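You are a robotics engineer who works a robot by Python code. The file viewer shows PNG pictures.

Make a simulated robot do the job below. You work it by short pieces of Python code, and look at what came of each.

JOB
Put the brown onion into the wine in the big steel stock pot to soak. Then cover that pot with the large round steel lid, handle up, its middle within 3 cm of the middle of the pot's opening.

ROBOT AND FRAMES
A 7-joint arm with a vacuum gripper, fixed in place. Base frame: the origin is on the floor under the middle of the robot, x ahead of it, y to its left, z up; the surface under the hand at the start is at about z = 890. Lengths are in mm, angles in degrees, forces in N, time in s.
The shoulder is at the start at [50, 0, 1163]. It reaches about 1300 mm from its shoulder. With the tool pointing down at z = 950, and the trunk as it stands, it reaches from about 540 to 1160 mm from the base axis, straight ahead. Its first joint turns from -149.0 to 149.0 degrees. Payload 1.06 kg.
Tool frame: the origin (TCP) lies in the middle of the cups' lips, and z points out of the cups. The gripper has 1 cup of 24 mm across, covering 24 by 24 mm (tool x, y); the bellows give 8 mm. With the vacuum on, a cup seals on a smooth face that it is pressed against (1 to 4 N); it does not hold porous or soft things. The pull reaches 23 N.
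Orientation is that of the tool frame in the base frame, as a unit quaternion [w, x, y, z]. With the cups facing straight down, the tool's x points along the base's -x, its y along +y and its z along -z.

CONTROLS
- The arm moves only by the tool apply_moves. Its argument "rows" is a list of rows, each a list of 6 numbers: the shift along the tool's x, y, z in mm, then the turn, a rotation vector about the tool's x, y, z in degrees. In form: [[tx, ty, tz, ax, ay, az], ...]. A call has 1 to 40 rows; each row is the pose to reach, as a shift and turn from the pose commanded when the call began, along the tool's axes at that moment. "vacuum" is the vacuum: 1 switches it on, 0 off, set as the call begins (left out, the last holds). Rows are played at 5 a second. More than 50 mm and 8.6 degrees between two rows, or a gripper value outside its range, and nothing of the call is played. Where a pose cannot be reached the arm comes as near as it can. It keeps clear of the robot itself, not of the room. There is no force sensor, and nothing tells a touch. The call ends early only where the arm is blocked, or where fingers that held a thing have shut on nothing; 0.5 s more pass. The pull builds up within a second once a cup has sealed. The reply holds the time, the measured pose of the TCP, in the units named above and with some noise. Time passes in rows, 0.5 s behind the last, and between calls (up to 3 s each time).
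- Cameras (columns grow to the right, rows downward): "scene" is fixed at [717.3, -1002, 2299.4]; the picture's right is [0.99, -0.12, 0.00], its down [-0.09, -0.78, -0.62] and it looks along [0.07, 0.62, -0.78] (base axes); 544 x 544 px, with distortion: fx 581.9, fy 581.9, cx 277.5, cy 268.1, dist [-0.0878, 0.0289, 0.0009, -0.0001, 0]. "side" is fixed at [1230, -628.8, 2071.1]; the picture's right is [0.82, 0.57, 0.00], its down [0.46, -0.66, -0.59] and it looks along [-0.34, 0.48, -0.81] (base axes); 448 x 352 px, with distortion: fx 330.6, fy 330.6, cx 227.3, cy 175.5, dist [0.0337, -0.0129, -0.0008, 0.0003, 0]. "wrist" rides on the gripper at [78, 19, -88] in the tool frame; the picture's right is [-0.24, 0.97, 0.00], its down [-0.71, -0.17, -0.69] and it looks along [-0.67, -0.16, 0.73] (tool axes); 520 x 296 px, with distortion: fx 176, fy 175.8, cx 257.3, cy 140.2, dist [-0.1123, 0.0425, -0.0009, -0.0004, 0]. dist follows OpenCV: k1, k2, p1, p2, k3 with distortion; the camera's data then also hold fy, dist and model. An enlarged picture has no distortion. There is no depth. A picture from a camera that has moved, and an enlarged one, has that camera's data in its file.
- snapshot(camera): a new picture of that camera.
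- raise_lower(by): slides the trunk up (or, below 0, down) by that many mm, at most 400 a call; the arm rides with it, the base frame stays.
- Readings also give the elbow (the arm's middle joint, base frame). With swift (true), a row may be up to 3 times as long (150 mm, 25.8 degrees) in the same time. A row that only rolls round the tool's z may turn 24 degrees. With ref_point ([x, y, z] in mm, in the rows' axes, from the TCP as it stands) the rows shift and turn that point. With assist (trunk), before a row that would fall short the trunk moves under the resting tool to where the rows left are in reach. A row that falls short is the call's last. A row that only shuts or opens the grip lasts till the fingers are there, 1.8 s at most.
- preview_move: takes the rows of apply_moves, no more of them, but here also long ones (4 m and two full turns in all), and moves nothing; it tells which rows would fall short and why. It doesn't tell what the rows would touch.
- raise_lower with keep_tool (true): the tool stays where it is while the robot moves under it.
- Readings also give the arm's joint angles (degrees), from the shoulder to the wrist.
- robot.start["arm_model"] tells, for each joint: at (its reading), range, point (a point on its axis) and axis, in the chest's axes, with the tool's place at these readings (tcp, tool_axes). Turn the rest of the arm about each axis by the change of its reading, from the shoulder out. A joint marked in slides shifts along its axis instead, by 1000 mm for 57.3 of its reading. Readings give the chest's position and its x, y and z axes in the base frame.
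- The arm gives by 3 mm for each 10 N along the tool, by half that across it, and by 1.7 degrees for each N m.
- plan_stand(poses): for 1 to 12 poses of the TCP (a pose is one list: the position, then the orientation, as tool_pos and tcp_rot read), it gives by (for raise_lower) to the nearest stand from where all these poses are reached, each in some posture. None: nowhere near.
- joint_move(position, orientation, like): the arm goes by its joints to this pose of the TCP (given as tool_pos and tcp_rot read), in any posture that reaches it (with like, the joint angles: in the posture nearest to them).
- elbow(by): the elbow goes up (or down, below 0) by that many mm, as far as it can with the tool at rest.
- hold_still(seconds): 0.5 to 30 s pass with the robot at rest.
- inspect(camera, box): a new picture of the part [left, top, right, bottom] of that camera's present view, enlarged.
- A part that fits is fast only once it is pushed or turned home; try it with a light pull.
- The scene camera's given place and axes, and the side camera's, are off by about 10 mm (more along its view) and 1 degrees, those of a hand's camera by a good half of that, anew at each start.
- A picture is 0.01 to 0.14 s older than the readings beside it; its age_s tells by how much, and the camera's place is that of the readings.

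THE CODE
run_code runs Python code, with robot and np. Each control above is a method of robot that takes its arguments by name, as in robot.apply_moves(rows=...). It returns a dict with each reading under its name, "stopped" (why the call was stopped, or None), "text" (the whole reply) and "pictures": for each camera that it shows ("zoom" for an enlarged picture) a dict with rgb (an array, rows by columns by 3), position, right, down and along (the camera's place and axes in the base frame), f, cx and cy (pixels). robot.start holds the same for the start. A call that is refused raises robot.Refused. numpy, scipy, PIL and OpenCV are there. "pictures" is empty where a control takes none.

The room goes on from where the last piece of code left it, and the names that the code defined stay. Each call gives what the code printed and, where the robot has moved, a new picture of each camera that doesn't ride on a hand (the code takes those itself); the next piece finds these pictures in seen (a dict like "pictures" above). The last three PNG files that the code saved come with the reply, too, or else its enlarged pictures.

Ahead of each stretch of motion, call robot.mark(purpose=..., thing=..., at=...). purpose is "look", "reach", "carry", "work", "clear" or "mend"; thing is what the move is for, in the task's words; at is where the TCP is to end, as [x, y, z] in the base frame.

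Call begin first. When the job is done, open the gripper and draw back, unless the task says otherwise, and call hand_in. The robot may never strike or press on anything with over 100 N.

Request:
begin()

```text
The code runs in /workdir/runs/start0.
t: 0.0
tool_pos: [855.1, 393.7, 1399.6]
tcp_rot: [0.004, 0.0, 1.0, 0.002]
joint angles: [-26.1, 115.7, 13.3, 16.0, 0.0, -115.2, 26.1]
elbow: [770.3, 352.2, 1550.1]
trunk travel left (down, up): [-658.0, 52.0]
chest position: [-0.7, -0.2, 1162.2]
chest axes: [[1.0, -0.0002, 0.0], [0.0002, 1.0, -0.0001], [0.0, 0.0001, 1.0]]
at 0 s; pictures: scene, side
```

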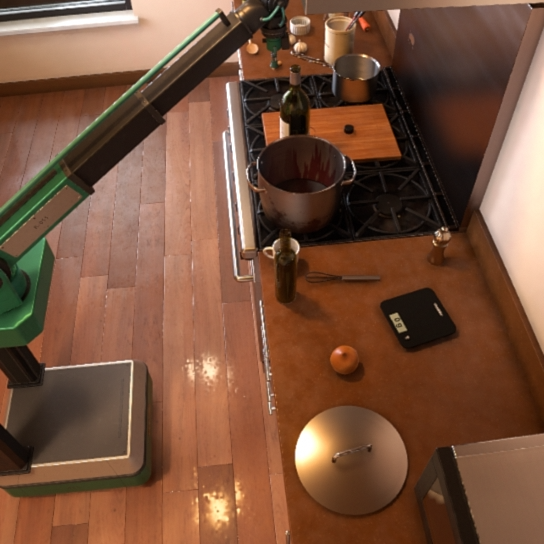

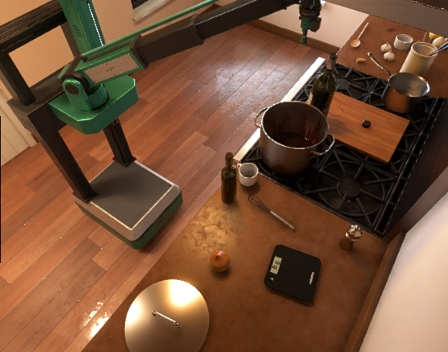

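```python
import json
print(robot.start.keys())
print(json.dumps(robot.start['arm_model'],indent=0, default=str)[:3000])
for k,p in robot.start['pictures'].items():
    print(k,{a:b for a,b in p.items() if a!='rgb'})
from PIL import Image
def save(p,name,s=1):
    im=Image.fromarray(p['rgb'].astype('uint8'))
    if s!=1: im=im.resize((int(im.width*s),int(im.height*s)),Image.LANCZOS)
    im.save(name)
save(robot.start['pictures']['scene'],'a.png',2)
save(robot.start['pictures']['side'],'b.png',2.5)
r=robot.snapshot(camera='wrist')
print(r['text'])
w0=r['pictures']['wrist']
print({a:b for a,b in w0.items() if a!='rgb'})
save(w0,'c.png',2)
```

```text
dict_keys(['stopped', 'text', 't', 'tool_pos', 'tcp_rot', 'joint angles', 'elbow', 'trunk travel left (down, up)', 'chest position', 'chest axes', 'pictures', 'arm_model'])
{
"at": [
-26.13,
115.74,
13.33,
15.97,
0.0,
-115.16,
26.14
],
"range": [
[
-147.0,
147.0
],
[
38.0,
138.0
],
[
0.0,
18.0
],
[
0.0,
18.0
],
[
-164.0,
164.0
],
[
-115.0,
115.0
],
[
-172.0,
172.0
]
],
"point": [
[
50.0,
-0.1,
-129.9
],
[
50.0,
-0.1,
0.1
],
[
529.3,
234.9,
257.5
],
[
770.8,
353.4,
387.2
],
[
770.8,
353.4,
387.2
],
[
851.7,
393.0,
430.7
],
[
852.3,
393.3,
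365.7
]
],
"axis": [
[
0.0,
0.0001,
-1.0
],
[
0.4403,
-0.8978,
-0.0001
],
[
0.8087,
0.3966,
0.4344
],
[
0.8087,
0.3966,
0.4344
],
[
0.8087,
0.3966,
0.4344
],
[
0.4403,
-0.8978,
-0.0001
],
[
0.0091,
0.0045,
-0.9999
]
],
"slides": [
false,
false,
true,
true,
false,
false,
false
],
"tcp": [
853.5,
393.9,
237.7
],
"tool_axes": [
[
-1.0,
0.0002,
-0.0091
],
[
0.0002,
1.0,
0.0045
],
[
0.0091,
0.0045,
-0.9999
]
]
}
scene {'position': array([  717.3, -1002. ,  2299.4]), 'right': array([ 0.9929, -0.1188,  0.    ]), 'down': array([-0.093 , -0.7766, -0.6231]), 'along': array([ 0.0741,  0.6187, -0.7821]), 'f': 581.9, 'cx': 277.5, 'cy': 268.1, 'fy': 581.9, 'dist': array([-0.0878,  0.0289,  0.0009, -0.0001,  0.    ]), 'model': 'radial', 'age_s': 0.052}
wrist {'position': array([ 774.3,  412. , 1488.1]), 'right': array([0.2342, 0.9722, 0.006 ]), 'down': array([ 0.7019, -0.1733,  0.6909]), 'along': array([ 0.6727, -0.1574, -0.7229]), 'f': 176.0, 'cx': 257.3, 'cy': 140.2, 'fy': 175.8, 'dist': array([-0.1123,  0.0425, -0.0009, -0.0004,  0.    ]), 'model': 'radial', 'age_s': 0.05}
side {'position': array([1230. , -628.8, 2071.1]), 'right': array([0.82  , 0.5723, 0.    ]), 'down': array([ 0.4639, -0.6647, -0.5856]), 'along': array([-0.3351,  0.4802, -0.8106]), 'f': 330.6, 'cx': 227.3, 'cy': 175.5, 'fy': 330.6, 'dist': array([ 0.0337, -0.0129, -0.0008,  0.0003,  0.    ]), 'model': 'radial', 'age_s': 0.044}
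taken
{'position': array([ 774.3,  412. , 1488.1]), 'right': array([0.2342, 0.9722, 0.006 ]), 'down': array([ 0.7019, -0.1733,  0.6909]), 'along': array([ 0.6727, -0.1574, -0.7229]), 'f': 176.0, 'cx': 257.3, 'cy': 140.2, 'fy': 175.8, 'dist': array([-0.1123,  0.0425, -0.0009, -0.0004,  0.    ]), 'model': 'radial', 'age_s': 0.05}
at 0 s; pictures: a.png, b.png, c.png
```

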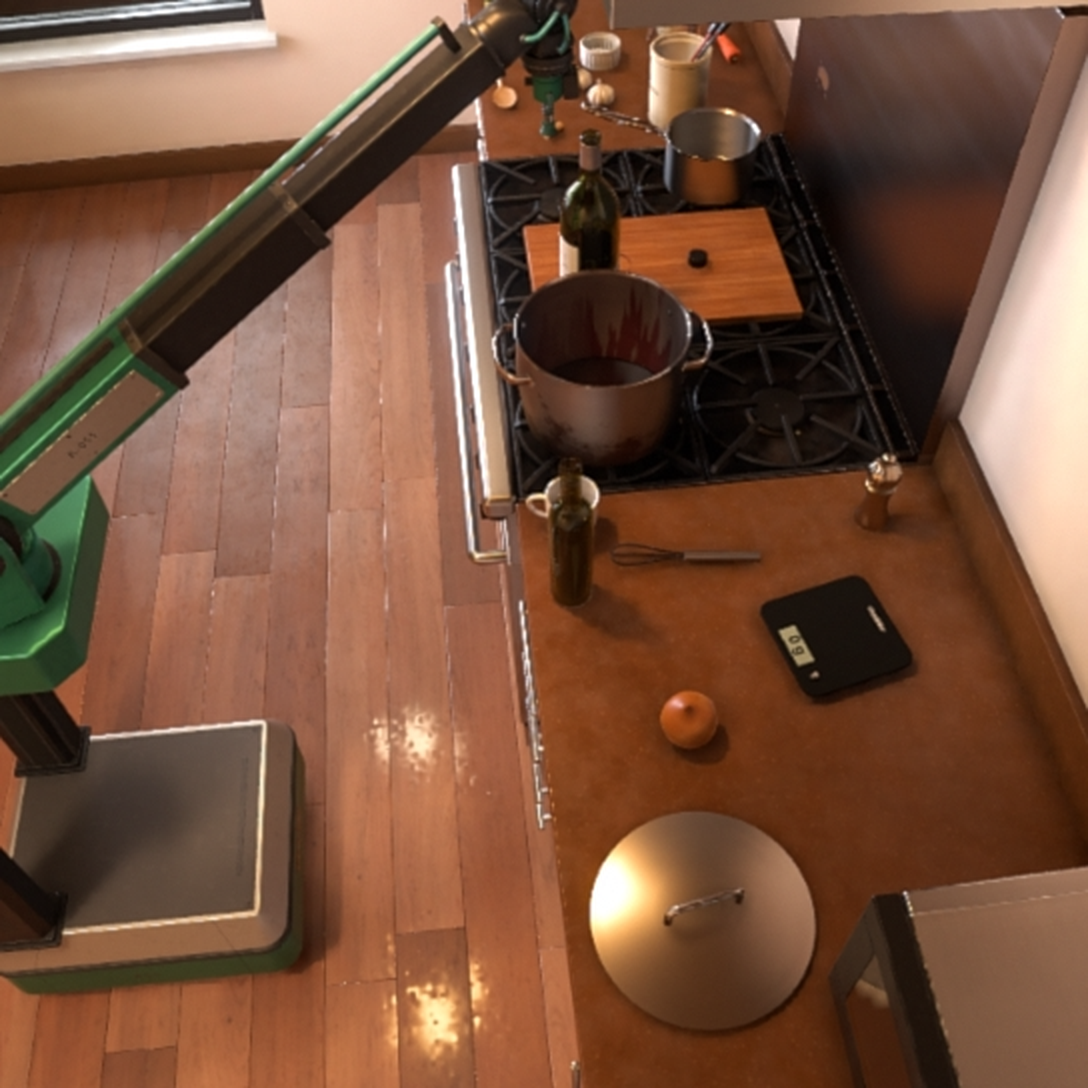

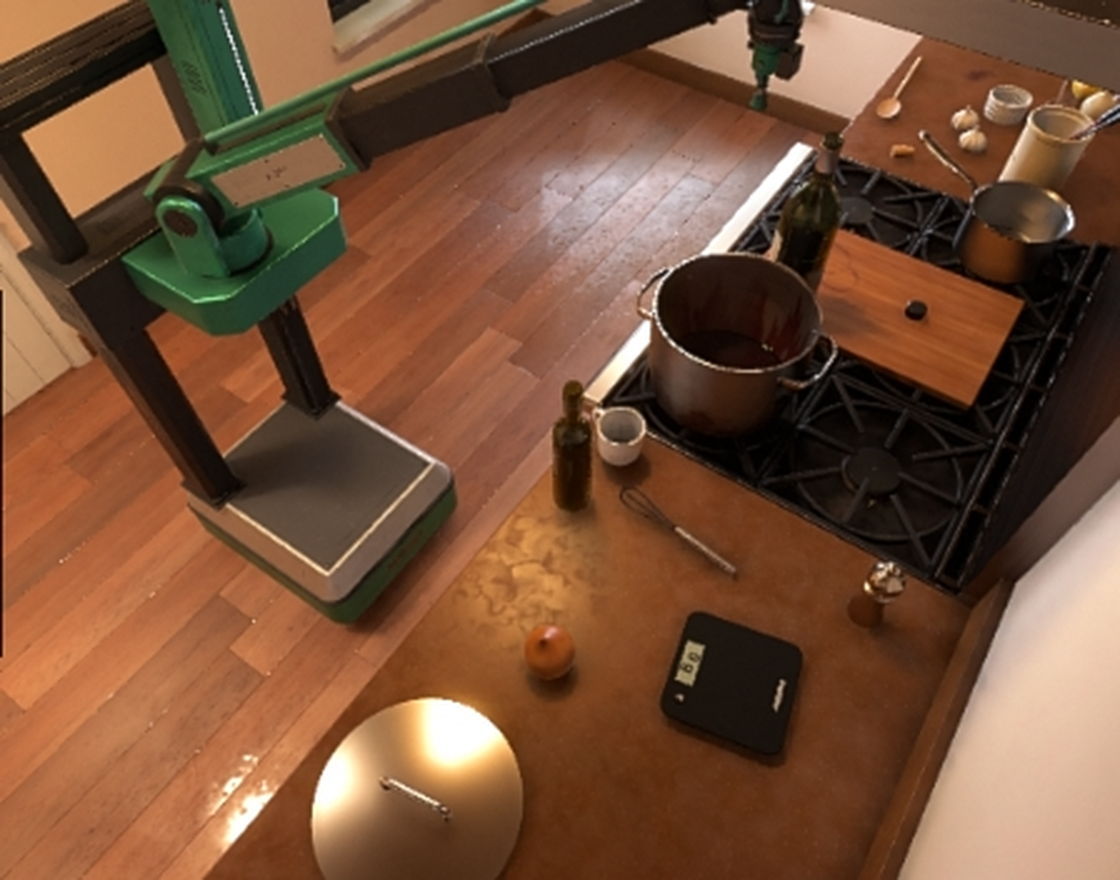

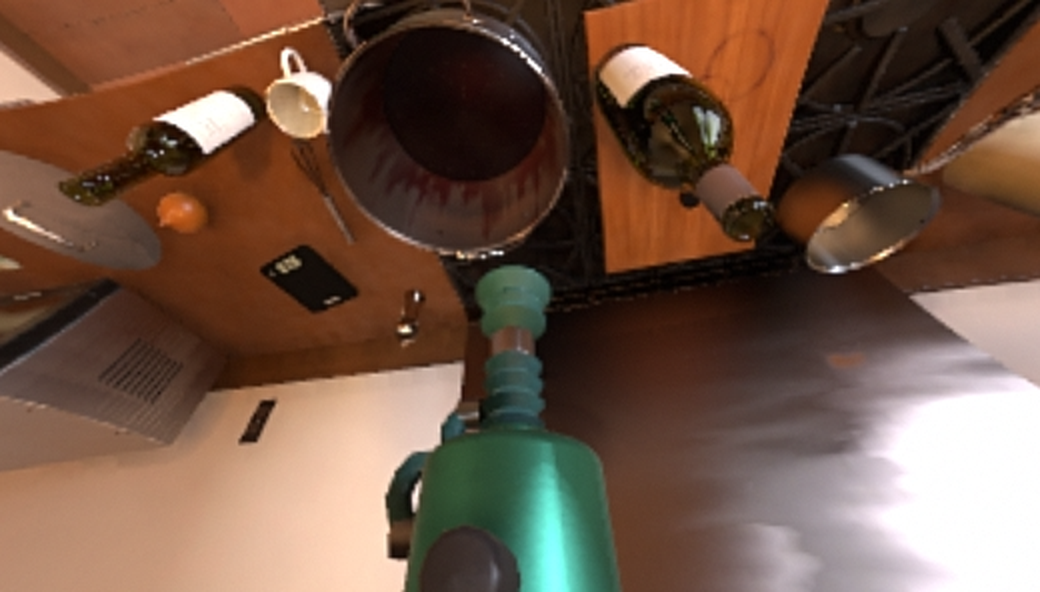

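```python
Z={}
def zoom(cam,box,name):
    r=robot.inspect(camera=cam,box=box)
    p=r['pictures']['zoom']; Z[name]=p
    save(p,name+'.png')
    print(name,p['rgb'].shape,{a:b for a,b in p.items() if a!='rgb'})
    return p
zoom('scene',[310,325,380,395],'on_sc')
zoom('side',[190,230,250,290],'on_si')
zoom('wrist',[55,80,125,130],'on_w')
```

```text
on_sc (544, 544, 3) {'position': array([  717.3, -1002. ,  2299.4]), 'right': array([ 0.9929, -0.1188,  0.    ]), 'down': array([-0.093 , -0.7766, -0.6231]), 'along': array([ 0.0741,  0.6187, -0.7821]), 'f': 4479.0, 'cx': -250.5, 'cy': -438.7, 'age_s': 0.052}
on_si (352, 448, 3) {'position': array([1230. , -628.8, 2071.1]), 'right': array([0.82  , 0.5723, 0.    ]), 'down': array([ 0.4639, -0.6647, -0.5856]), 'along': array([-0.3351,  0.4802, -0.8106]), 'f': 1949.5, 'cx': 266.9, 'cy': -321.4, 'age_s': 0.044}
on_w (295, 520, 3) {'position': array([ 774.3,  412. , 1488.1]), 'right': array([0.2342, 0.9722, 0.006 ]), 'down': array([ 0.7019, -0.1733,  0.6909]), 'along': array([ 0.6727, -0.1574, -0.7229]), 'f': 962.5, 'cx': 1237.5, 'cy': 353.7, 'age_s': 0.05}
at 0 s; pictures: on_sc.png, on_si.png, on_w.png
```

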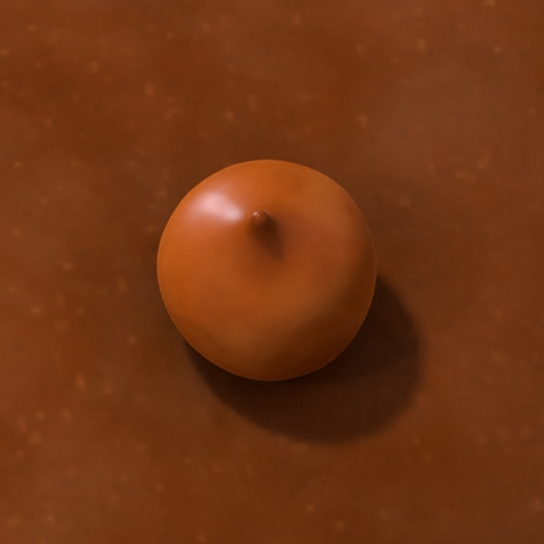

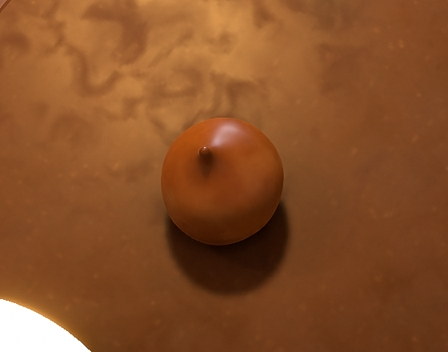

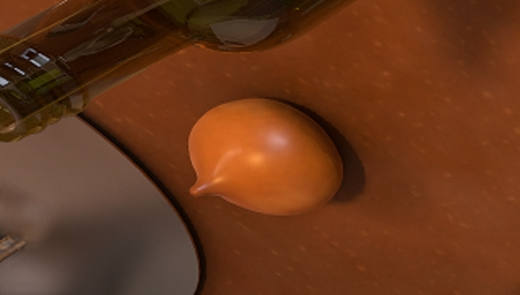

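```python
zoom('scene',[282,390,422,530],'lid_sc')
zoom('side',[115,262,220,352],'lid_si')
zoom('wrist',[0,60,100,150],'lid_w')
```

```text
lid_sc (544, 544, 3) {'position': array([  717.3, -1002. ,  2299.4]), 'right': array([ 0.9929, -0.1188,  0.    ]), 'down': array([-0.093 , -0.7766, -0.6231]), 'along': array([ 0.0741,  0.6187, -0.7821]), 'f': 2181.8, 'cx': -13.3, 'cy': -458.7, 'age_s': 0.052}
lid_si (352, 448, 3) {'position': array([1230. , -628.8, 2071.1]), 'right': array([0.82  , 0.5723, 0.    ]), 'down': array([ 0.4639, -0.6647, -0.5856]), 'along': array([-0.3351,  0.4802, -0.8106]), 'f': 1306.2, 'cx': 459.1, 'cy': -340.4, 'age_s': 0.044}
lid_w (295, 520, 3) {'position': array([ 774.3,  412. , 1488.1]), 'right': array([0.2342, 0.9722, 0.006 ]), 'down': array([ 0.7019, -0.1733,  0.6909]), 'along': array([ 0.6727, -0.1574, -0.7229]), 'f': 535.1, 'cx': 920.7, 'cy': 262.1, 'age_s': 0.05}
at 0 s; pictures: lid_sc.png, lid_si.png, lid_w.png
```

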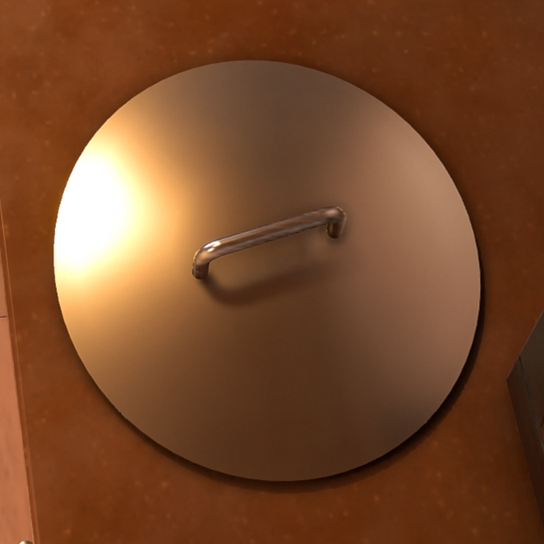

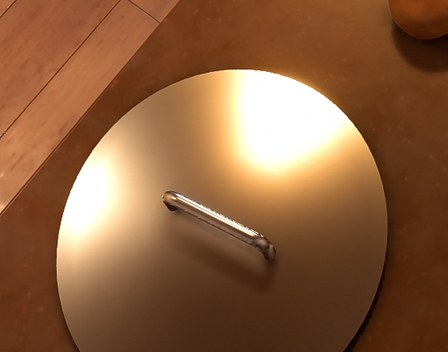

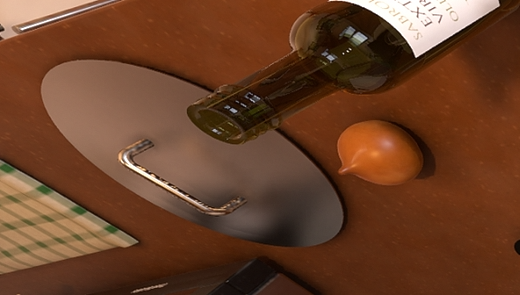

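```python
zoom('scene',[235,115,365,245],'pot_sc')
zoom('side',[245,85,345,185],'pot_si')
zoom('wrist',[150,0,300,145],'pot_w')
```

```text
pot_sc (544, 544, 3) {'position': array([  717.3, -1002. ,  2299.4]), 'right': array([ 0.9929, -0.1188,  0.    ]), 'down': array([-0.093 , -0.7766, -0.6231]), 'along': array([ 0.0741,  0.6187, -0.7821]), 'f': 2410.6, 'cx': 177.7, 'cy': 639.7, 'age_s': 0.052}
pot_si (352, 448, 3) {'position': array([1230. , -628.8, 2071.1]), 'right': array([0.82  , 0.5723, 0.    ]), 'down': array([ 0.4639, -0.6647, -0.5856]), 'along': array([-0.3351,  0.4802, -0.8106]), 'f': 1166.6, 'cx': -14.0, 'cy': 318.2, 'age_s': 0.044}
pot_w (295, 520, 3) {'position': array([ 774.3,  412. , 1488.1]), 'right': array([0.2342, 0.9722, 0.006 ]), 'down': array([ 0.7019, -0.1733,  0.6909]), 'along': array([ 0.6727, -0.1574, -0.7229]), 'f': 333.3, 'cx': 326.0, 'cy': 285.7, 'age_s': 0.05}
at 0 s; pictures: pot_sc.png, pot_si.png, pot_w.png
```

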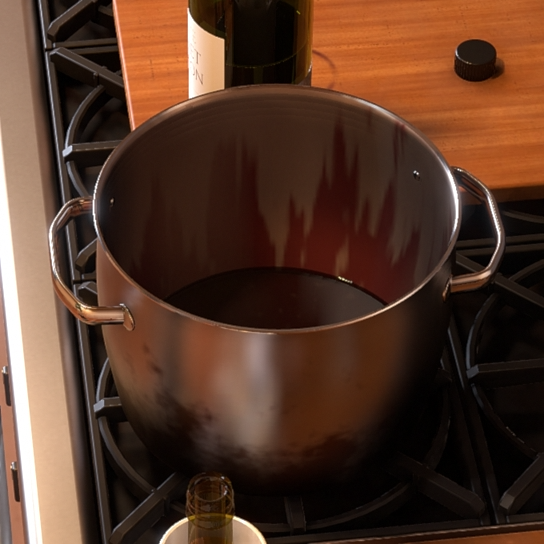

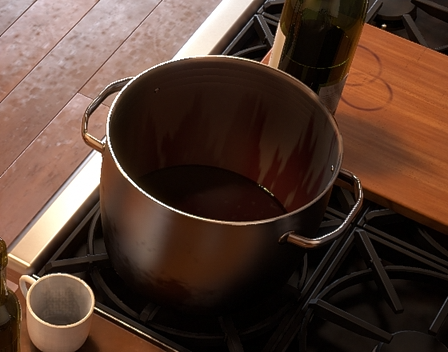

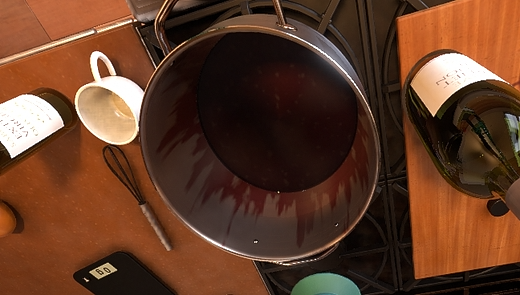

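```python
zoom('scene',[230,0,320,90],'t_sc')
zoom('side',[275,0,345,60],'t_si')
zoom('wrist',[180,110,340,296],'t_w')
def ray(p,uv):
    u,v=uv
    if 'dist' in p and p.get('dist') is not None:
        import cv2
        K=np.array([[p['f'],0,p['cx']],[0,p.get('fy',p['f']),p['cy']],[0,0,1]])
        x,y=cv2.undistortPointsIter(np.array([[[u,v]]],float),K,np.array(p['dist']),None,None,(3,100,1e-9))[0,0]
    else:
        x=(u-p['cx'])/p['f'];y=(v-p['cy'])/p['f']
    d=x*p['right']+y*p['down']+p['along']
    return np.array(p['position'],float),d/np.linalg.norm(d)
def proj(p,X):
    X=np.atleast_2d(X)-p['position']
    x=X@p['right']/(X@p['along']);y=X@p['down']/(X@p['along'])
    if 'dist' in p:
        k1,k2,p1,p2,k3=p['dist'];r2=x*x+y*y;s=1+k1*r2+k2*r2**2+k3*r2**3
        x,y=x*s+2*p1*x*y+p2*(r2+2*x*x),y*s+p1*(r2+2*y*y)+2*p2*x*y
    return np.c_[p['f']*x+p['cx'],p.get('fy',p['f'])*y+p['cy']]
def tri(obs):
    A=np.zeros((3,3));b=np.zeros(3);rs=[ray(p,uv) for p,uv in obs]
    for o,d in rs:
        M=np.eye(3)-np.outer(d,d);A+=M;b+=M@o
    X=np.linalg.solve(A,b)
    return X.round(1),[round(float(np.linalg.norm(np.cross(X-o,d))),1) for o,d in rs]
def onz(p,uv,z):
    o,d=ray(p,uv);return o+d*(z-o[2])/d[2]
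print('tip',tri([(Z['on_sc'],(258,215)),(Z['on_si'],(204,151)),(Z['on_w'],(191,191))]))
print('ctr',tri([(Z['on_sc'],(267,270)),(Z['on_si'],(222.5,181)),(Z['on_w'],(266,157))]))
print(proj(Z['t_sc'],robot.start['tool_pos']),proj(Z['t_si'],robot.start['tool_pos']),proj(Z['t_w'],robot.start['tool_pos']))
```

```text
t_sc (544, 544, 3) {'position': array([  717.3, -1002. ,  2299.4]), 'right': array([ 0.9929, -0.1188,  0.    ]), 'down': array([-0.093 , -0.7766, -0.6231]), 'along': array([ 0.0741,  0.6187, -0.7821]), 'f': 3374.5, 'cx': 286.5, 'cy': 1586.1, 'age_s': 0.052}
t_si (352, 448, 3) {'position': array([1230. , -628.8, 2071.1]), 'right': array([0.82  , 0.5723, 0.    ]), 'down': array([ 0.4639, -0.6647, -0.5856]), 'along': array([-0.3351,  0.4802, -0.8106]), 'f': 1965.4, 'cx': -263.4, 'cy': 1032.5, 'age_s': 0.044}
t_w (295, 520, 3) {'position': array([ 774.3,  412. , 1488.1]), 'right': array([0.2342, 0.9722, 0.006 ]), 'down': array([ 0.7019, -0.1733,  0.6909]), 'along': array([ 0.6727, -0.1574, -0.7229]), 'f': 259.9, 'cx': 255.3, 'cy': 45.7, 'age_s': 0.05}
tip (array([ 957.4, -281.4, 1000.8]), [19.0, 12.0, 10.8])
ctr (array([ 965.3, -275.7,  953.6]), [19.3, 11.8, 11.1])
[[224.49006226 439.38431414]] [[206.8238629  253.17787396]] [[256.58887307  42.99887713]]
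at 0 s; pictures: t_sc.png, t_si.png, t_w.png
```

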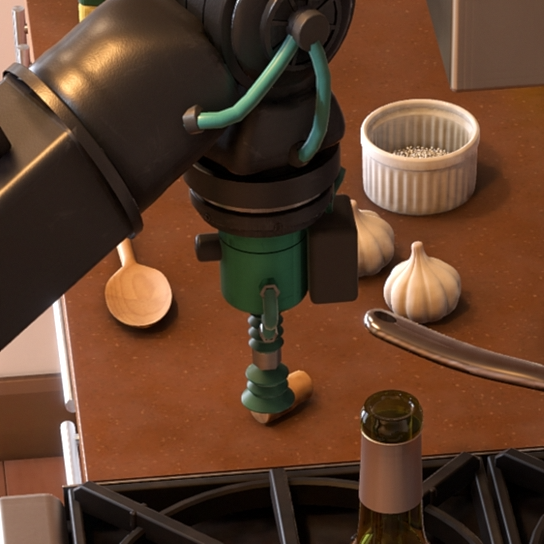

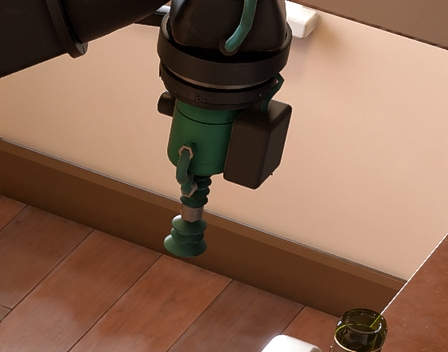

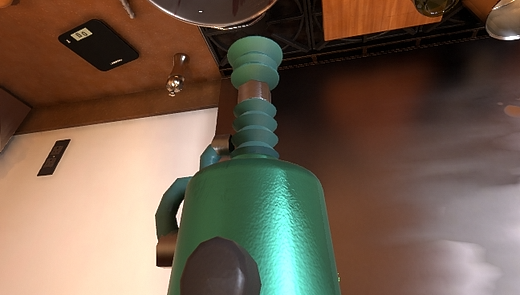

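```python
zoom('scene',[372,270,464,362],'s_sc')
zoom('side',[255,238,335,308],'s_si')
zoom('wrist',[120,100,220,180],'s_w')
```

```text
s_sc (544, 544, 3) {'position': array([  717.3, -1002. ,  2299.4]), 'right': array([ 0.9929, -0.1188,  0.    ]), 'down': array([-0.093 , -0.7766, -0.6231]), 'along': array([ 0.0741,  0.6187, -0.7821]), 'f': 3374.5, 'cx': -549.5, 'cy': -8.5, 'age_s': 0.052}
s_si (352, 448, 3) {'position': array([1230. , -628.8, 2071.1]), 'right': array([0.82  , 0.5723, 0.    ]), 'down': array([ 0.4639, -0.6647, -0.5856]), 'along': array([-0.3351,  0.4802, -0.8106]), 'f': 1669.4, 'cx': -116.3, 'cy': -314.5, 'age_s': 0.044}
s_w (295, 520, 3) {'position': array([ 774.3,  412. , 1488.1]), 'right': array([0.2342, 0.9722, 0.006 ]), 'down': array([ 0.7019, -0.1733,  0.6909]), 'along': array([ 0.6727, -0.1574, -0.7229]), 'f': 610.1, 'cx': 578.1, 'cy': 147.6, 'age_s': 0.05}
at 0 s; pictures: s_sc.png, s_si.png, s_w.png
```

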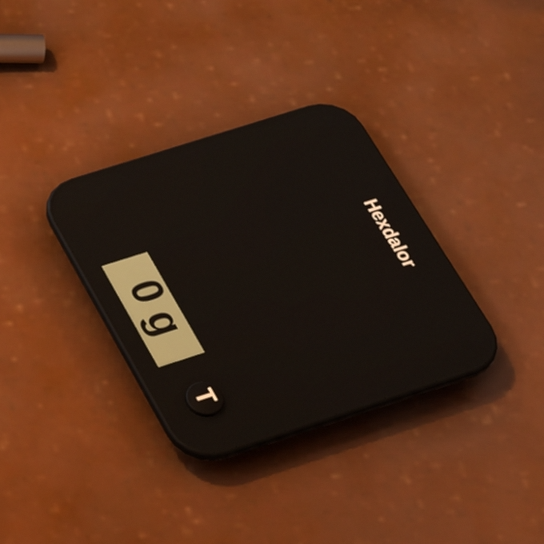

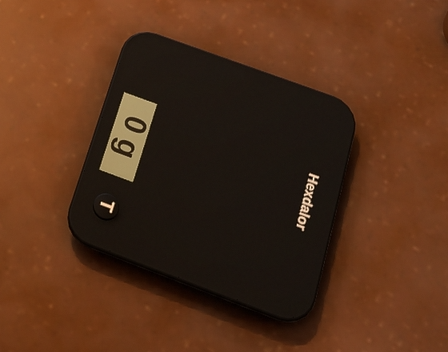

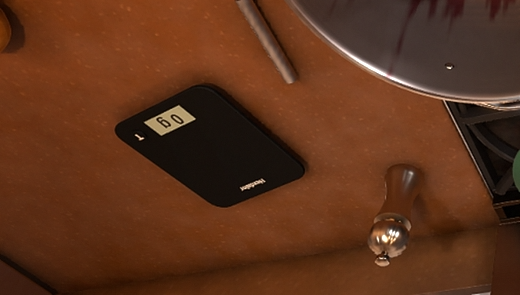

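```python
zoom('scene',[255,205,390,320],'m_sc')
zoom('side',[210,145,305,235],'m_si')
zoom('wrist',[110,10,200,130],'m_w')
```

```text
m_sc (544, 544, 3) {'position': array([  717.3, -1002. ,  2299.4]), 'right': array([ 0.9929, -0.1188,  0.    ]), 'down': array([-0.093 , -0.7766, -0.6231]), 'along': array([ 0.0741,  0.6187, -0.7821]), 'f': 2335.0, 'cx': 90.3, 'cy': 294.8, 'age_s': 0.052}
m_si (352, 448, 3) {'position': array([1230. , -628.8, 2071.1]), 'right': array([0.82  , 0.5723, 0.    ]), 'down': array([ 0.4639, -0.6647, -0.5856]), 'along': array([-0.3351,  0.4802, -0.8106]), 'f': 1294.5, 'cx': 105.9, 'cy': 119.1, 'age_s': 0.044}
m_w (295, 520, 3) {'position': array([ 774.3,  412. , 1488.1]), 'right': array([0.2342, 0.9722, 0.006 ]), 'down': array([ 0.7019, -0.1733,  0.6909]), 'along': array([ 0.6727, -0.1574, -0.7229]), 'f': 400.0, 'cx': 506.0, 'cy': 318.7, 'age_s': 0.05}
at 0 s; pictures: m_sc.png, m_si.png, m_w.png
```

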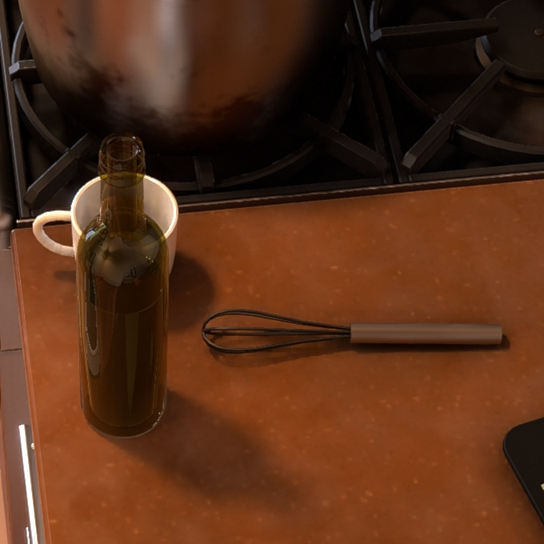

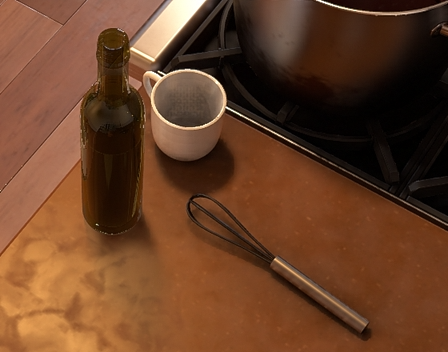

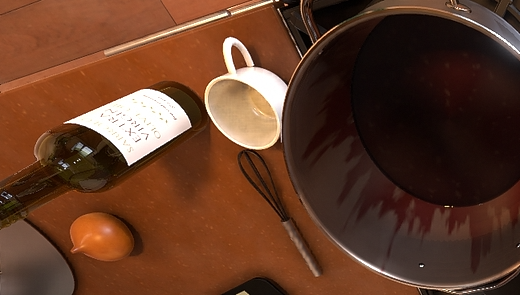

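```python
zoom('scene',[250,30,410,190],'b_sc')
zoom('side',[300,45,440,170],'b_si')
zoom('wrist',[280,0,480,150],'b_w')
```

```text
b_sc (544, 544, 3) {'position': array([  717.3, -1002. ,  2299.4]), 'right': array([ 0.9929, -0.1188,  0.    ]), 'down': array([-0.093 , -0.7766, -0.6231]), 'along': array([ 0.0741,  0.6187, -0.7821]), 'f': 1922.6, 'cx': 94.7, 'cy': 802.4, 'age_s': 0.052}
b_si (352, 448, 3) {'position': array([1230. , -628.8, 2071.1]), 'right': array([0.82  , 0.5723, 0.    ]), 'down': array([ 0.4639, -0.6647, -0.5856]), 'along': array([-0.3351,  0.4802, -0.8106]), 'f': 937.0, 'cx': -176.3, 'cy': 367.1, 'age_s': 0.044}
b_w (295, 520, 3) {'position': array([ 774.3,  412. , 1488.1]), 'right': array([0.2342, 0.9722, 0.006 ]), 'down': array([ 0.7019, -0.1733,  0.6909]), 'along': array([ 0.6727, -0.1574, -0.7229]), 'f': 320.5, 'cx': 22.2, 'cy': 275.4, 'age_s': 0.05}
at 0 s; pictures: b_sc.png, b_si.png, b_w.png
```

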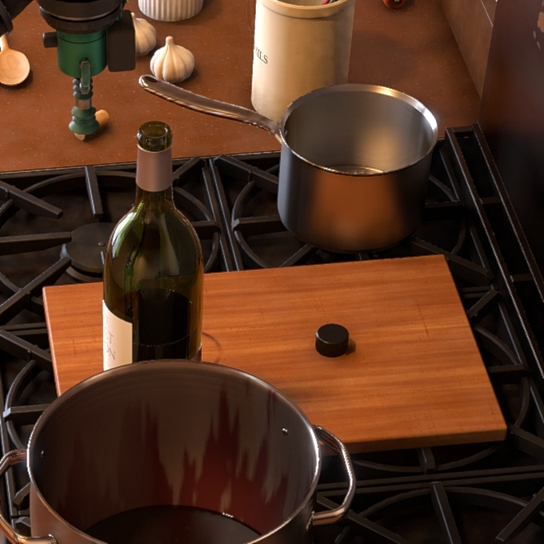

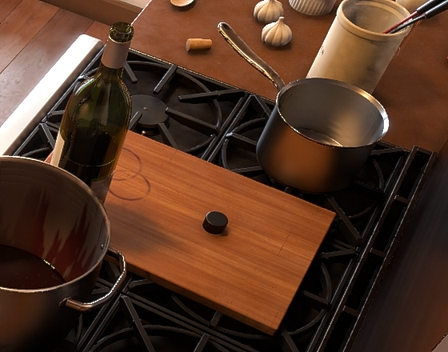

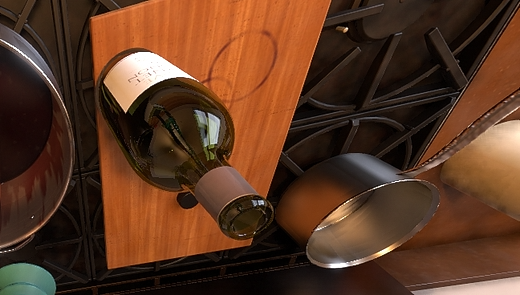

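```python
from PIL import ImageDraw
def tiles(items,name,half=30,s=6,cols=3):
    W=2*half*s
    rows=(len(items)+cols-1)//cols
    out=Image.new('RGB',(W*cols,W*rows))
    for i,(k,(u,v)) in enumerate(items):
        im=Image.fromarray(Z[k]['rgb'].astype('uint8'))
        u0=int(round(u))-half;v0=int(round(v))-half
        c=im.crop((u0,v0,u0+2*half,v0+2*half)).resize((W,W),Image.BICUBIC)
        c=Image.fromarray((255*(np.array(c)/255.)**0.7).astype('uint8'))
        d=ImageDraw.Draw(c)
        x=(u-u0+.5)*s;y=(v-v0+.5)*s
        d.line([x-10,y,x+10,y],fill='cyan');d.line([x,y-10,x,y+10],fill='cyan')
        d.text((3,3),f'{k} {u:.1f},{v:.1f}',fill='white')
        out.paste(c,((i%cols)*W,(i//cols)*W))
    out.save(name)
P={
'tcp0':[('t_sc',(268,399)),('t_si',(185,245)),('t_w',(255.5,52))],
'tip':[('on_sc',(258,216)),('on_si',(204,151)),('on_w',(194,190))],
'd1':[('s_sc',(102,265)),('s_si',(123.5,92.5)),('s_w',(178.5,105))],
'd2':[('s_sc',(147,252)),('s_si',(156.5,103.5)),('s_w',(195.5,118.5))],
'd3':[('s_sc',(204,352)),('s_si',(133.5,181.5)),('s_w',(161,135))],
'd4':[('s_sc',(158,366)),('s_si',(99.5,170)),('s_w',(144,122))],
'wh1':[('m_sc',(351,333)),('m_si',(275,263)),('m_w',(286,220))],
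'wh2':[('m_sc',(501,335)),('m_si',(365,327)),('s_w',(293,80))],
'oil':[('m_sc',(122,149)),('m_si',(113,39)),('lid_w',(214,124))],
'wine':[('t_sc',(391,405)),('t_si',(361,321)),('b_w',(246,217))],
'bc1':[('b_sc',(443,254)),('b_si',(336,212)),('b_w',(250,245))],
'bc2':[('b_sc',(506,428)),('b_si',(275,331)),('b_w',(107,268))],
'cap':[('b_sc',(332,334)),('b_si',(215.5,218.5))],
'bc3':[('b_sc',(42.5,287))],
'hf1':[('lid_sc',(200,273)),('lid_si',(171,205)),('lid_w',(147,143))],
'hf2':[('lid_sc',(334,231)),('lid_si',(269,254)),('lid_w',(240,201))],
}
it=[o for k in P for o in P[k] if len(P[k])==3]
tiles(it[:12],'a.png',half=30,s=5)
tiles(it[12:27],'b.png',half=30,s=5)
tiles(it[27:],'c.png',half=30,s=5)
```

```text
at 0 s; pictures: a.png, b.png, c.png
```

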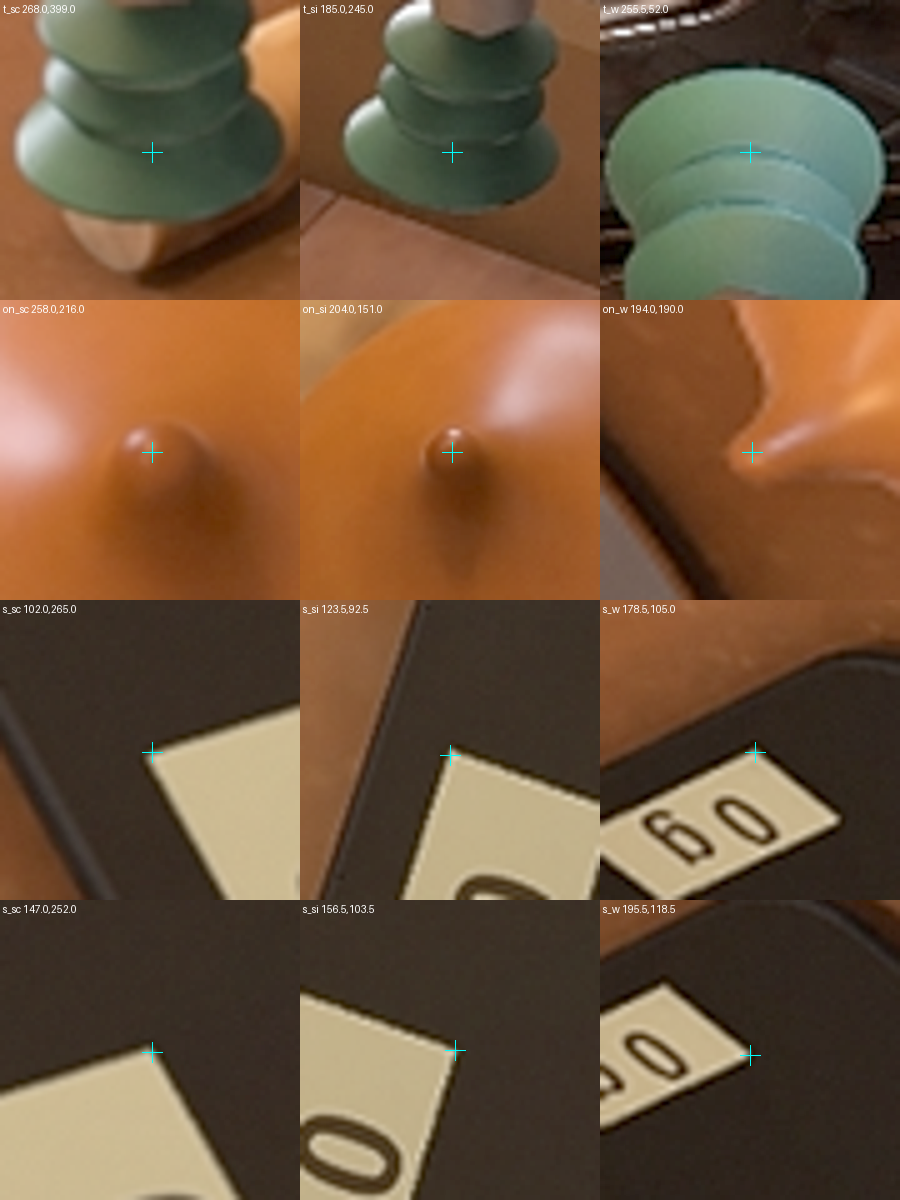

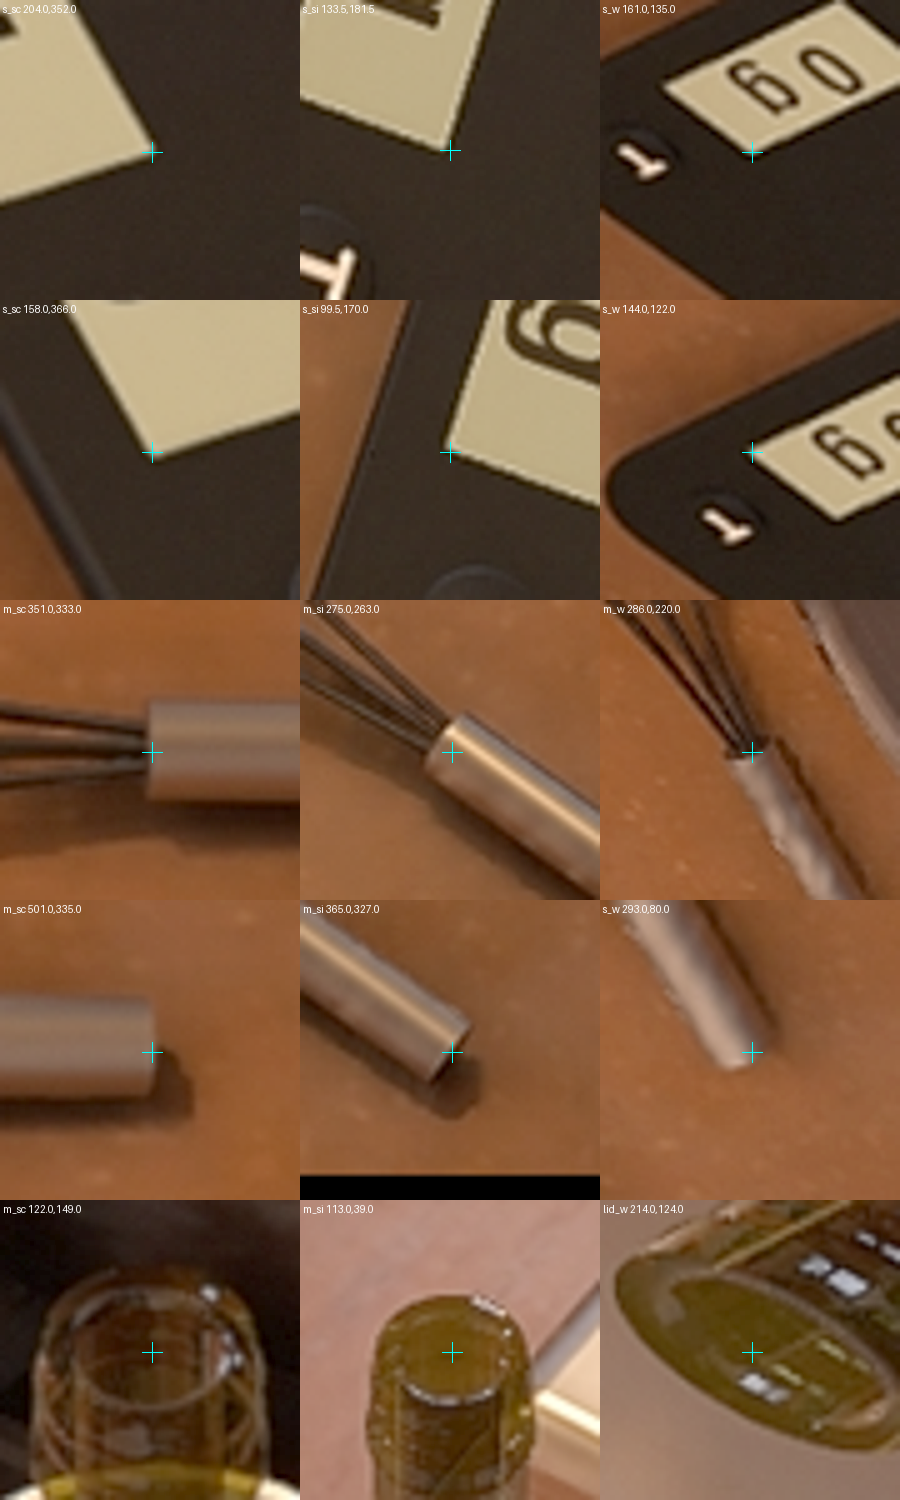

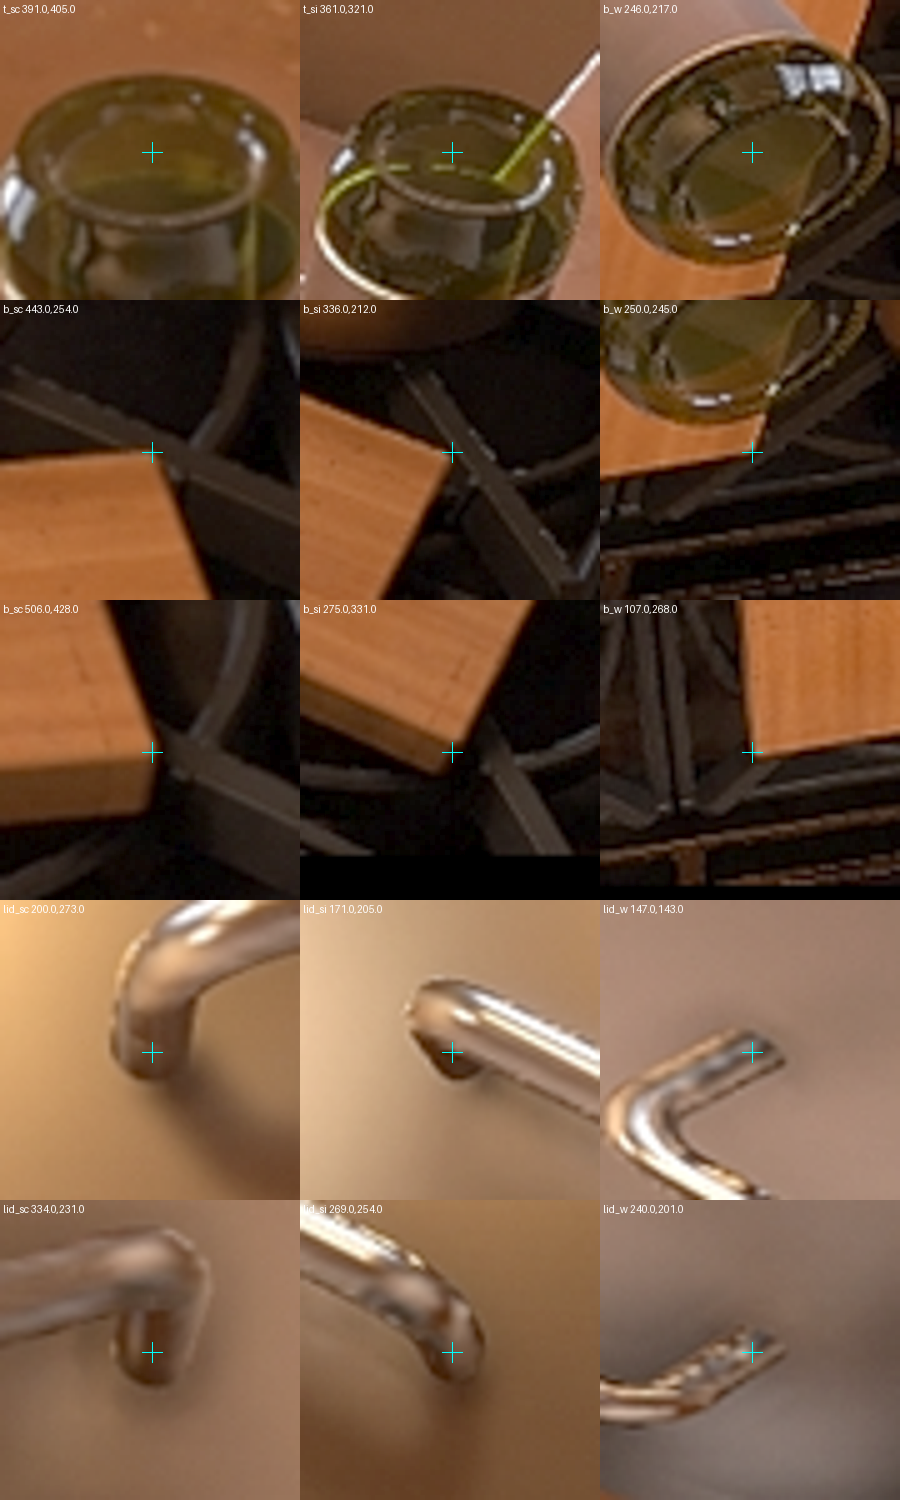

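```python
from scipy.spatial.transform import Rotation as R
from scipy.optimize import least_squares
from scipy import ndimage
import cv2
P['tcp0']=[('t_sc',(267.5,398)),('t_si',(185,245)),('t_w',(254.5,54))]
P['tip']=[('on_sc',(258.5,217)),('on_si',(204,151)),('on_w',(192.5,191))]
P['wh1']=[('m_sc',(350.5,333)),('m_si',(274,262)),('m_w',(286,220))]
P['wh2']=[('m_sc',(501,334)),('m_si',(364,327)),('s_w',(292,80))]
P['oil']=[('m_sc',(121,148)),('m_si',(113,39)),('lid_w',(216,124))]
P['wine']=[('t_sc',(391.5,406)),('t_si',(363,321)),('b_w',(248,222))]
P['bc1']=[('b_sc',(444,253.5)),('b_si',(336,212.5)),('b_w',(251,244.5))]
P['bc2']=[('b_sc',(507,428)),('b_si',(275.5,330)),('b_w',(107.5,268.5))]
P['hf1']=[('lid_sc',(199.5,271.5)),('lid_si',(172,204.5)),('lid_w',(149,142.5))]
P['hf2']=[('lid_sc',(334,231)),('lid_si',(269,254)),('lid_w',(242,199))]
del P['bc3']
def ell_refine(k,pts,n=90,w=5,ridge=False,keep=None):
    e=cv2.fitEllipse(np.array(pts,np.float32))
    img=Z[k]['rgb'].astype(float)
    for itn in range(2):
        (cx,cy),(a,b),th=e;th=np.radians(th);Rm=np.array([[np.cos(th),-np.sin(th)],[np.sin(th),np.cos(th)]])
        out=[]
        for t in np.linspace(0,2*np.pi,n,endpoint=False):
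            q=Rm@[a/2*np.cos(t),b/2*np.sin(t)]+[cx,cy];nn=Rm@[np.cos(t)/a,np.sin(t)/b];nn/=np.linalg.norm(nn)
            if not(w+2<q[0]<img.shape[1]-w-3 and w+2<q[1]<img.shape[0]-w-3):continue
            if keep and not keep(q):continue
            s=np.arange(-w,w+.01,.25);pp=q+s[:,None]*nn
            v=np.stack([ndimage.map_coordinates(img[...,c],[pp[:,1],pp[:,0]],order=1) for c in range(3)],1)
            v=ndimage.gaussian_filter1d(v,2,axis=0)
            g=v.sum(1) if ridge else np.linalg.norm(np.gradient(v,axis=0),axis=1)
            out.append(pp[np.argmax(g)])
        out=np.array(out)
        for _ in range(4):
            e=cv2.fitEllipse(out.astype(np.float32))
            (cx,cy),(a,b),th=e;th=np.radians(th);Rm=np.array([[np.cos(th),-np.sin(th)],[np.sin(th),np.cos(th)]])
            l=(out-[cx,cy])@Rm;rr=np.hypot(l[:,0]/a*2,l[:,1]/b*2);d=(rr-1)*np.linalg.norm(l,axis=1)
            out=out[np.abs(d)<max(0.7,2*d.std())]
        w=3
    return out
C={}
C['lid']=[('lid_sc',ell_refine('lid_sc',[(250,60),(54,255),(285,481),(480,290),(120,412),(420,135),(100,128),(430,420)])),
('lid_si',ell_refine('lid_si',[(240,69),(56,265),(387,220),(78,348),(355,340),(120,118),(350,121)])),
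('lid_w',ell_refine('lid_w',[(41,88),(80,60),(150,68),(343,215),(300,247),(200,226),(100,170),(305,152)],keep=lambda q:not(185<q[0]<290 and q[1]<145)))]
C['pot']=[('pot_sc',ell_refine('pot_sc',[(275,86),(95,205),(275,331),(459,205),(130,278),(420,286),(140,126),(410,125)],ridge=True,w=4)),
('pot_si',ell_refine('pot_si',[(215,57),(107,135),(235,222),(342,150),(140,186),(310,203),(140,75),(310,91)],ridge=True,w=3)),
('pot_w',ell_refine('pot_w',[(140,130),(250,29),(379,160),(275,260),(175,210),(345,80),(165,64),(350,229)],ridge=True,w=3))]
def overlay(k,ptsets,s=2):
    im=Image.fromarray(Z[k]['rgb'].astype('uint8'));im=im.resize((im.width*s,im.height*s),Image.BICUBIC);d=ImageDraw.Draw(im)
    for pts,col in ptsets:
        for u,v in pts:
            x=(u+.5)*s;y=(v+.5)*s;d.ellipse([x-1.5,y-1.5,x+1.5,y+1.5],fill=col)
    return im
for (k,pts),n in zip(C['pot'],'abc'): overlay(k,[(pts,'cyan')]).save(n+'.png')
def camof(k): return 'sc' if k.endswith('_sc') else 'si' if k.endswith('_si') else 'w'
def corr(p,c):
    B=np.c_[p['right'],p['down'],p['along']]
    U,_,Vt=np.linalg.svd(B);B=U@Vt
    B2=B@R.from_rotvec(np.radians(c[3:])).as_matrix()
    q={a:b for a,b in p.items()};q['position']=p['position']+B@c[:3];q['right'],q['down'],q['along']=B2.T
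    return q
KNOWN={'tcp0':np.array(robot.start['tool_pos'])}
C0={'lid':[930,-520,910,135],'pot':[880,220,1130,125]}
SAMEZ=[['d1','d2','d3','d4'],['bc1','bc2'],['hf1','hf2']]
def circ_res(p,pts,c):
    x=(pts[:,0]-p['cx'])/p['f'];y=(pts[:,1]-p['cy'])/p['f']
    d=x[:,None]*p['right']+y[:,None]*p['down']+p['along'];X=p['position']+d*((c[2]-p['position'][2])/d[:,2])[:,None]
    return np.hypot(X[:,0]-c[0],X[:,1]-c[1])-c[3]
def BA(verbose=True):
    global CC,PT,CI,cov
    names=list(P);cn=list(C)
    x0=np.r_[np.zeros(18),np.concatenate([KNOWN[n] if n in KNOWN else tri([(Z[k],uv) for k,uv in P[n]])[0] for n in names]),np.concatenate([C0[n] for n in cn])]
    used=set(k for n in names for k,_ in P[n])|set(k for n in cn for k,_ in C[n])
    def unpack(x):
        cc={'sc':x[:6],'si':x[6:12],'w':x[12:18]}
        pt={n:x[18+3*i:21+3*i] for i,n in enumerate(names)};o=18+3*len(names)
        ci={n:x[o+4*i:o+4*i+4] for i,n in enumerate(cn)}
        return cc,pt,ci
    def f(x,rep=False):
        cc,pt,ci=unpack(x);cams={k:corr(Z[k],cc[camof(k)]) for k in used}
        r=[cc['sc']/[8,8,14,.7,.7,.7],cc['si']/[8,8,14,.7,.7,.7],cc['w']/[4,4,7,.45,.45,.45]]
        for n in names:
            e=[]
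            for k,uv in P[n]:
                p=cams[k];dd=(pt[n]-p['position'])@p['along']
                er=(proj(p,pt[n])[0]-uv)/p['f']*dd;e.append(np.linalg.norm(er).round(1))
                r.append(er/(0.4 if n[0]=='d' else 0.9))
            if n in KNOWN:r.append((pt[n]-KNOWN[n])/1.0)
            if rep:print(n,pt[n].round(1),e)
        for g in SAMEZ:
            z=np.array([pt[n][2] for n in g]);r.append((z-z.mean())/0.5)
        for n in cn:
            for k,pts in C[n]:
                e=circ_res(cams[k],pts,ci[n]);r.append(e/0.8/np.sqrt(len(e)/8))
                if rep:print(n,k,len(e),e.mean().round(2),e.std().round(2))
        return np.concatenate(r)
    s=least_squares(f,x0,loss='soft_l1',f_scale=2.0)
    CC,PT,CI=unpack(s.x);cov=np.linalg.inv(s.jac.T@s.jac);sd=unpack(np.sqrt(np.diag(cov)))
    if verbose:f(s.x,True)
    print({k:v.round(2) for k,v in CC.items()});print({k:(v.round(1),sd[2][k].round(1)) for k,v in CI.items()});print('sd tip',sd[1]['tip'].round(1))
def cam(k): return corr(Z[k],CC[camof(k)])
BA()
```

```text
tcp0 [ 855.3  393.6 1399.9] [np.float64(0.9), np.float64(1.3), np.float64(0.6)]
tip [ 953.5 -280.5  990.3] [np.float64(0.2), np.float64(0.6), np.float64(0.5)]
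d1 [1113.2 -145.4  933.5] [np.float64(0.5), np.float64(0.5), np.float64(0.1)]
d2 [1136.4 -140.   933.4] [np.float64(0.2), np.float64(0.2), np.float64(0.1)]
d3 [1150.  -198.4  933.4] [np.float64(0.2), np.float64(0.6), np.float64(0.3)]
d4 [1126.8 -203.8  933.2] [np.float64(0.4), np.float64(0.5), np.float64(0.1)]
wh1 [1008.1    6.8  925.3] [np.float64(0.6), np.float64(0.7), np.float64(1.1)]
wh2 [1117.2   -5.   922.7] [np.float64(0.5), np.float64(1.6), np.float64(1.1)]
oil [ 833.8  -30.3 1194.8] [np.float64(0.1), np.float64(0.3), np.float64(0.2)]
wine [ 933.2  535.9 1299.2] [np.float64(0.7), np.float64(0.8), np.float64(0.2)]
bc1 [1304.6  791.4  948. ] [np.float64(0.3), np.float64(0.2), np.float64(0.1)]
bc2 [1303.2  489.4  947.9] [np.float64(0.8), np.float64(0.8), np.float64(0.3)]
cap [1144.5  639.3  969. ] [np.float64(0.2), np.float64(0.2)]
hf1 [ 888.9 -535.6  933.6] [np.float64(0.2), np.float64(1.0), np.float64(0.7)]
hf2 [ 977.7 -520.2  933.7] [np.float64(0.2), np.float64(0.3), np.float64(0.1)]
lid lid_sc 90 0.16 0.12
lid lid_si 63 -0.15 0.22
lid lid_w 79 -0.01 0.34
pot pot_sc 68 -0.01 0.83
pot pot_si 75 -0.01 0.67
pot pot_w 81 0.04 1.24
{'sc': array([ 2.46,  3.51,  1.94, -0.46, -0.85,  0.11]), 'si': array([-1.6 , -2.67,  9.87, -0.17,  0.64,  0.32]), 'w': array([ 1.18, -5.12,  3.02, -0.44,  0.02, -0.1 ])}
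{'lid': (array([ 933.3, -527.8,  921.9,  134.5]), array([4. , 5.9, 3.6, 0.9])), 'pot': (array([ 921.7,  305.5, 1116.8,  131.1]), array([1.5, 1.5, 2.3, 0.8]))}
sd tip [3.1 4.4 3.1]
at 0 s; pictures: a.png, b.png, c.png
```

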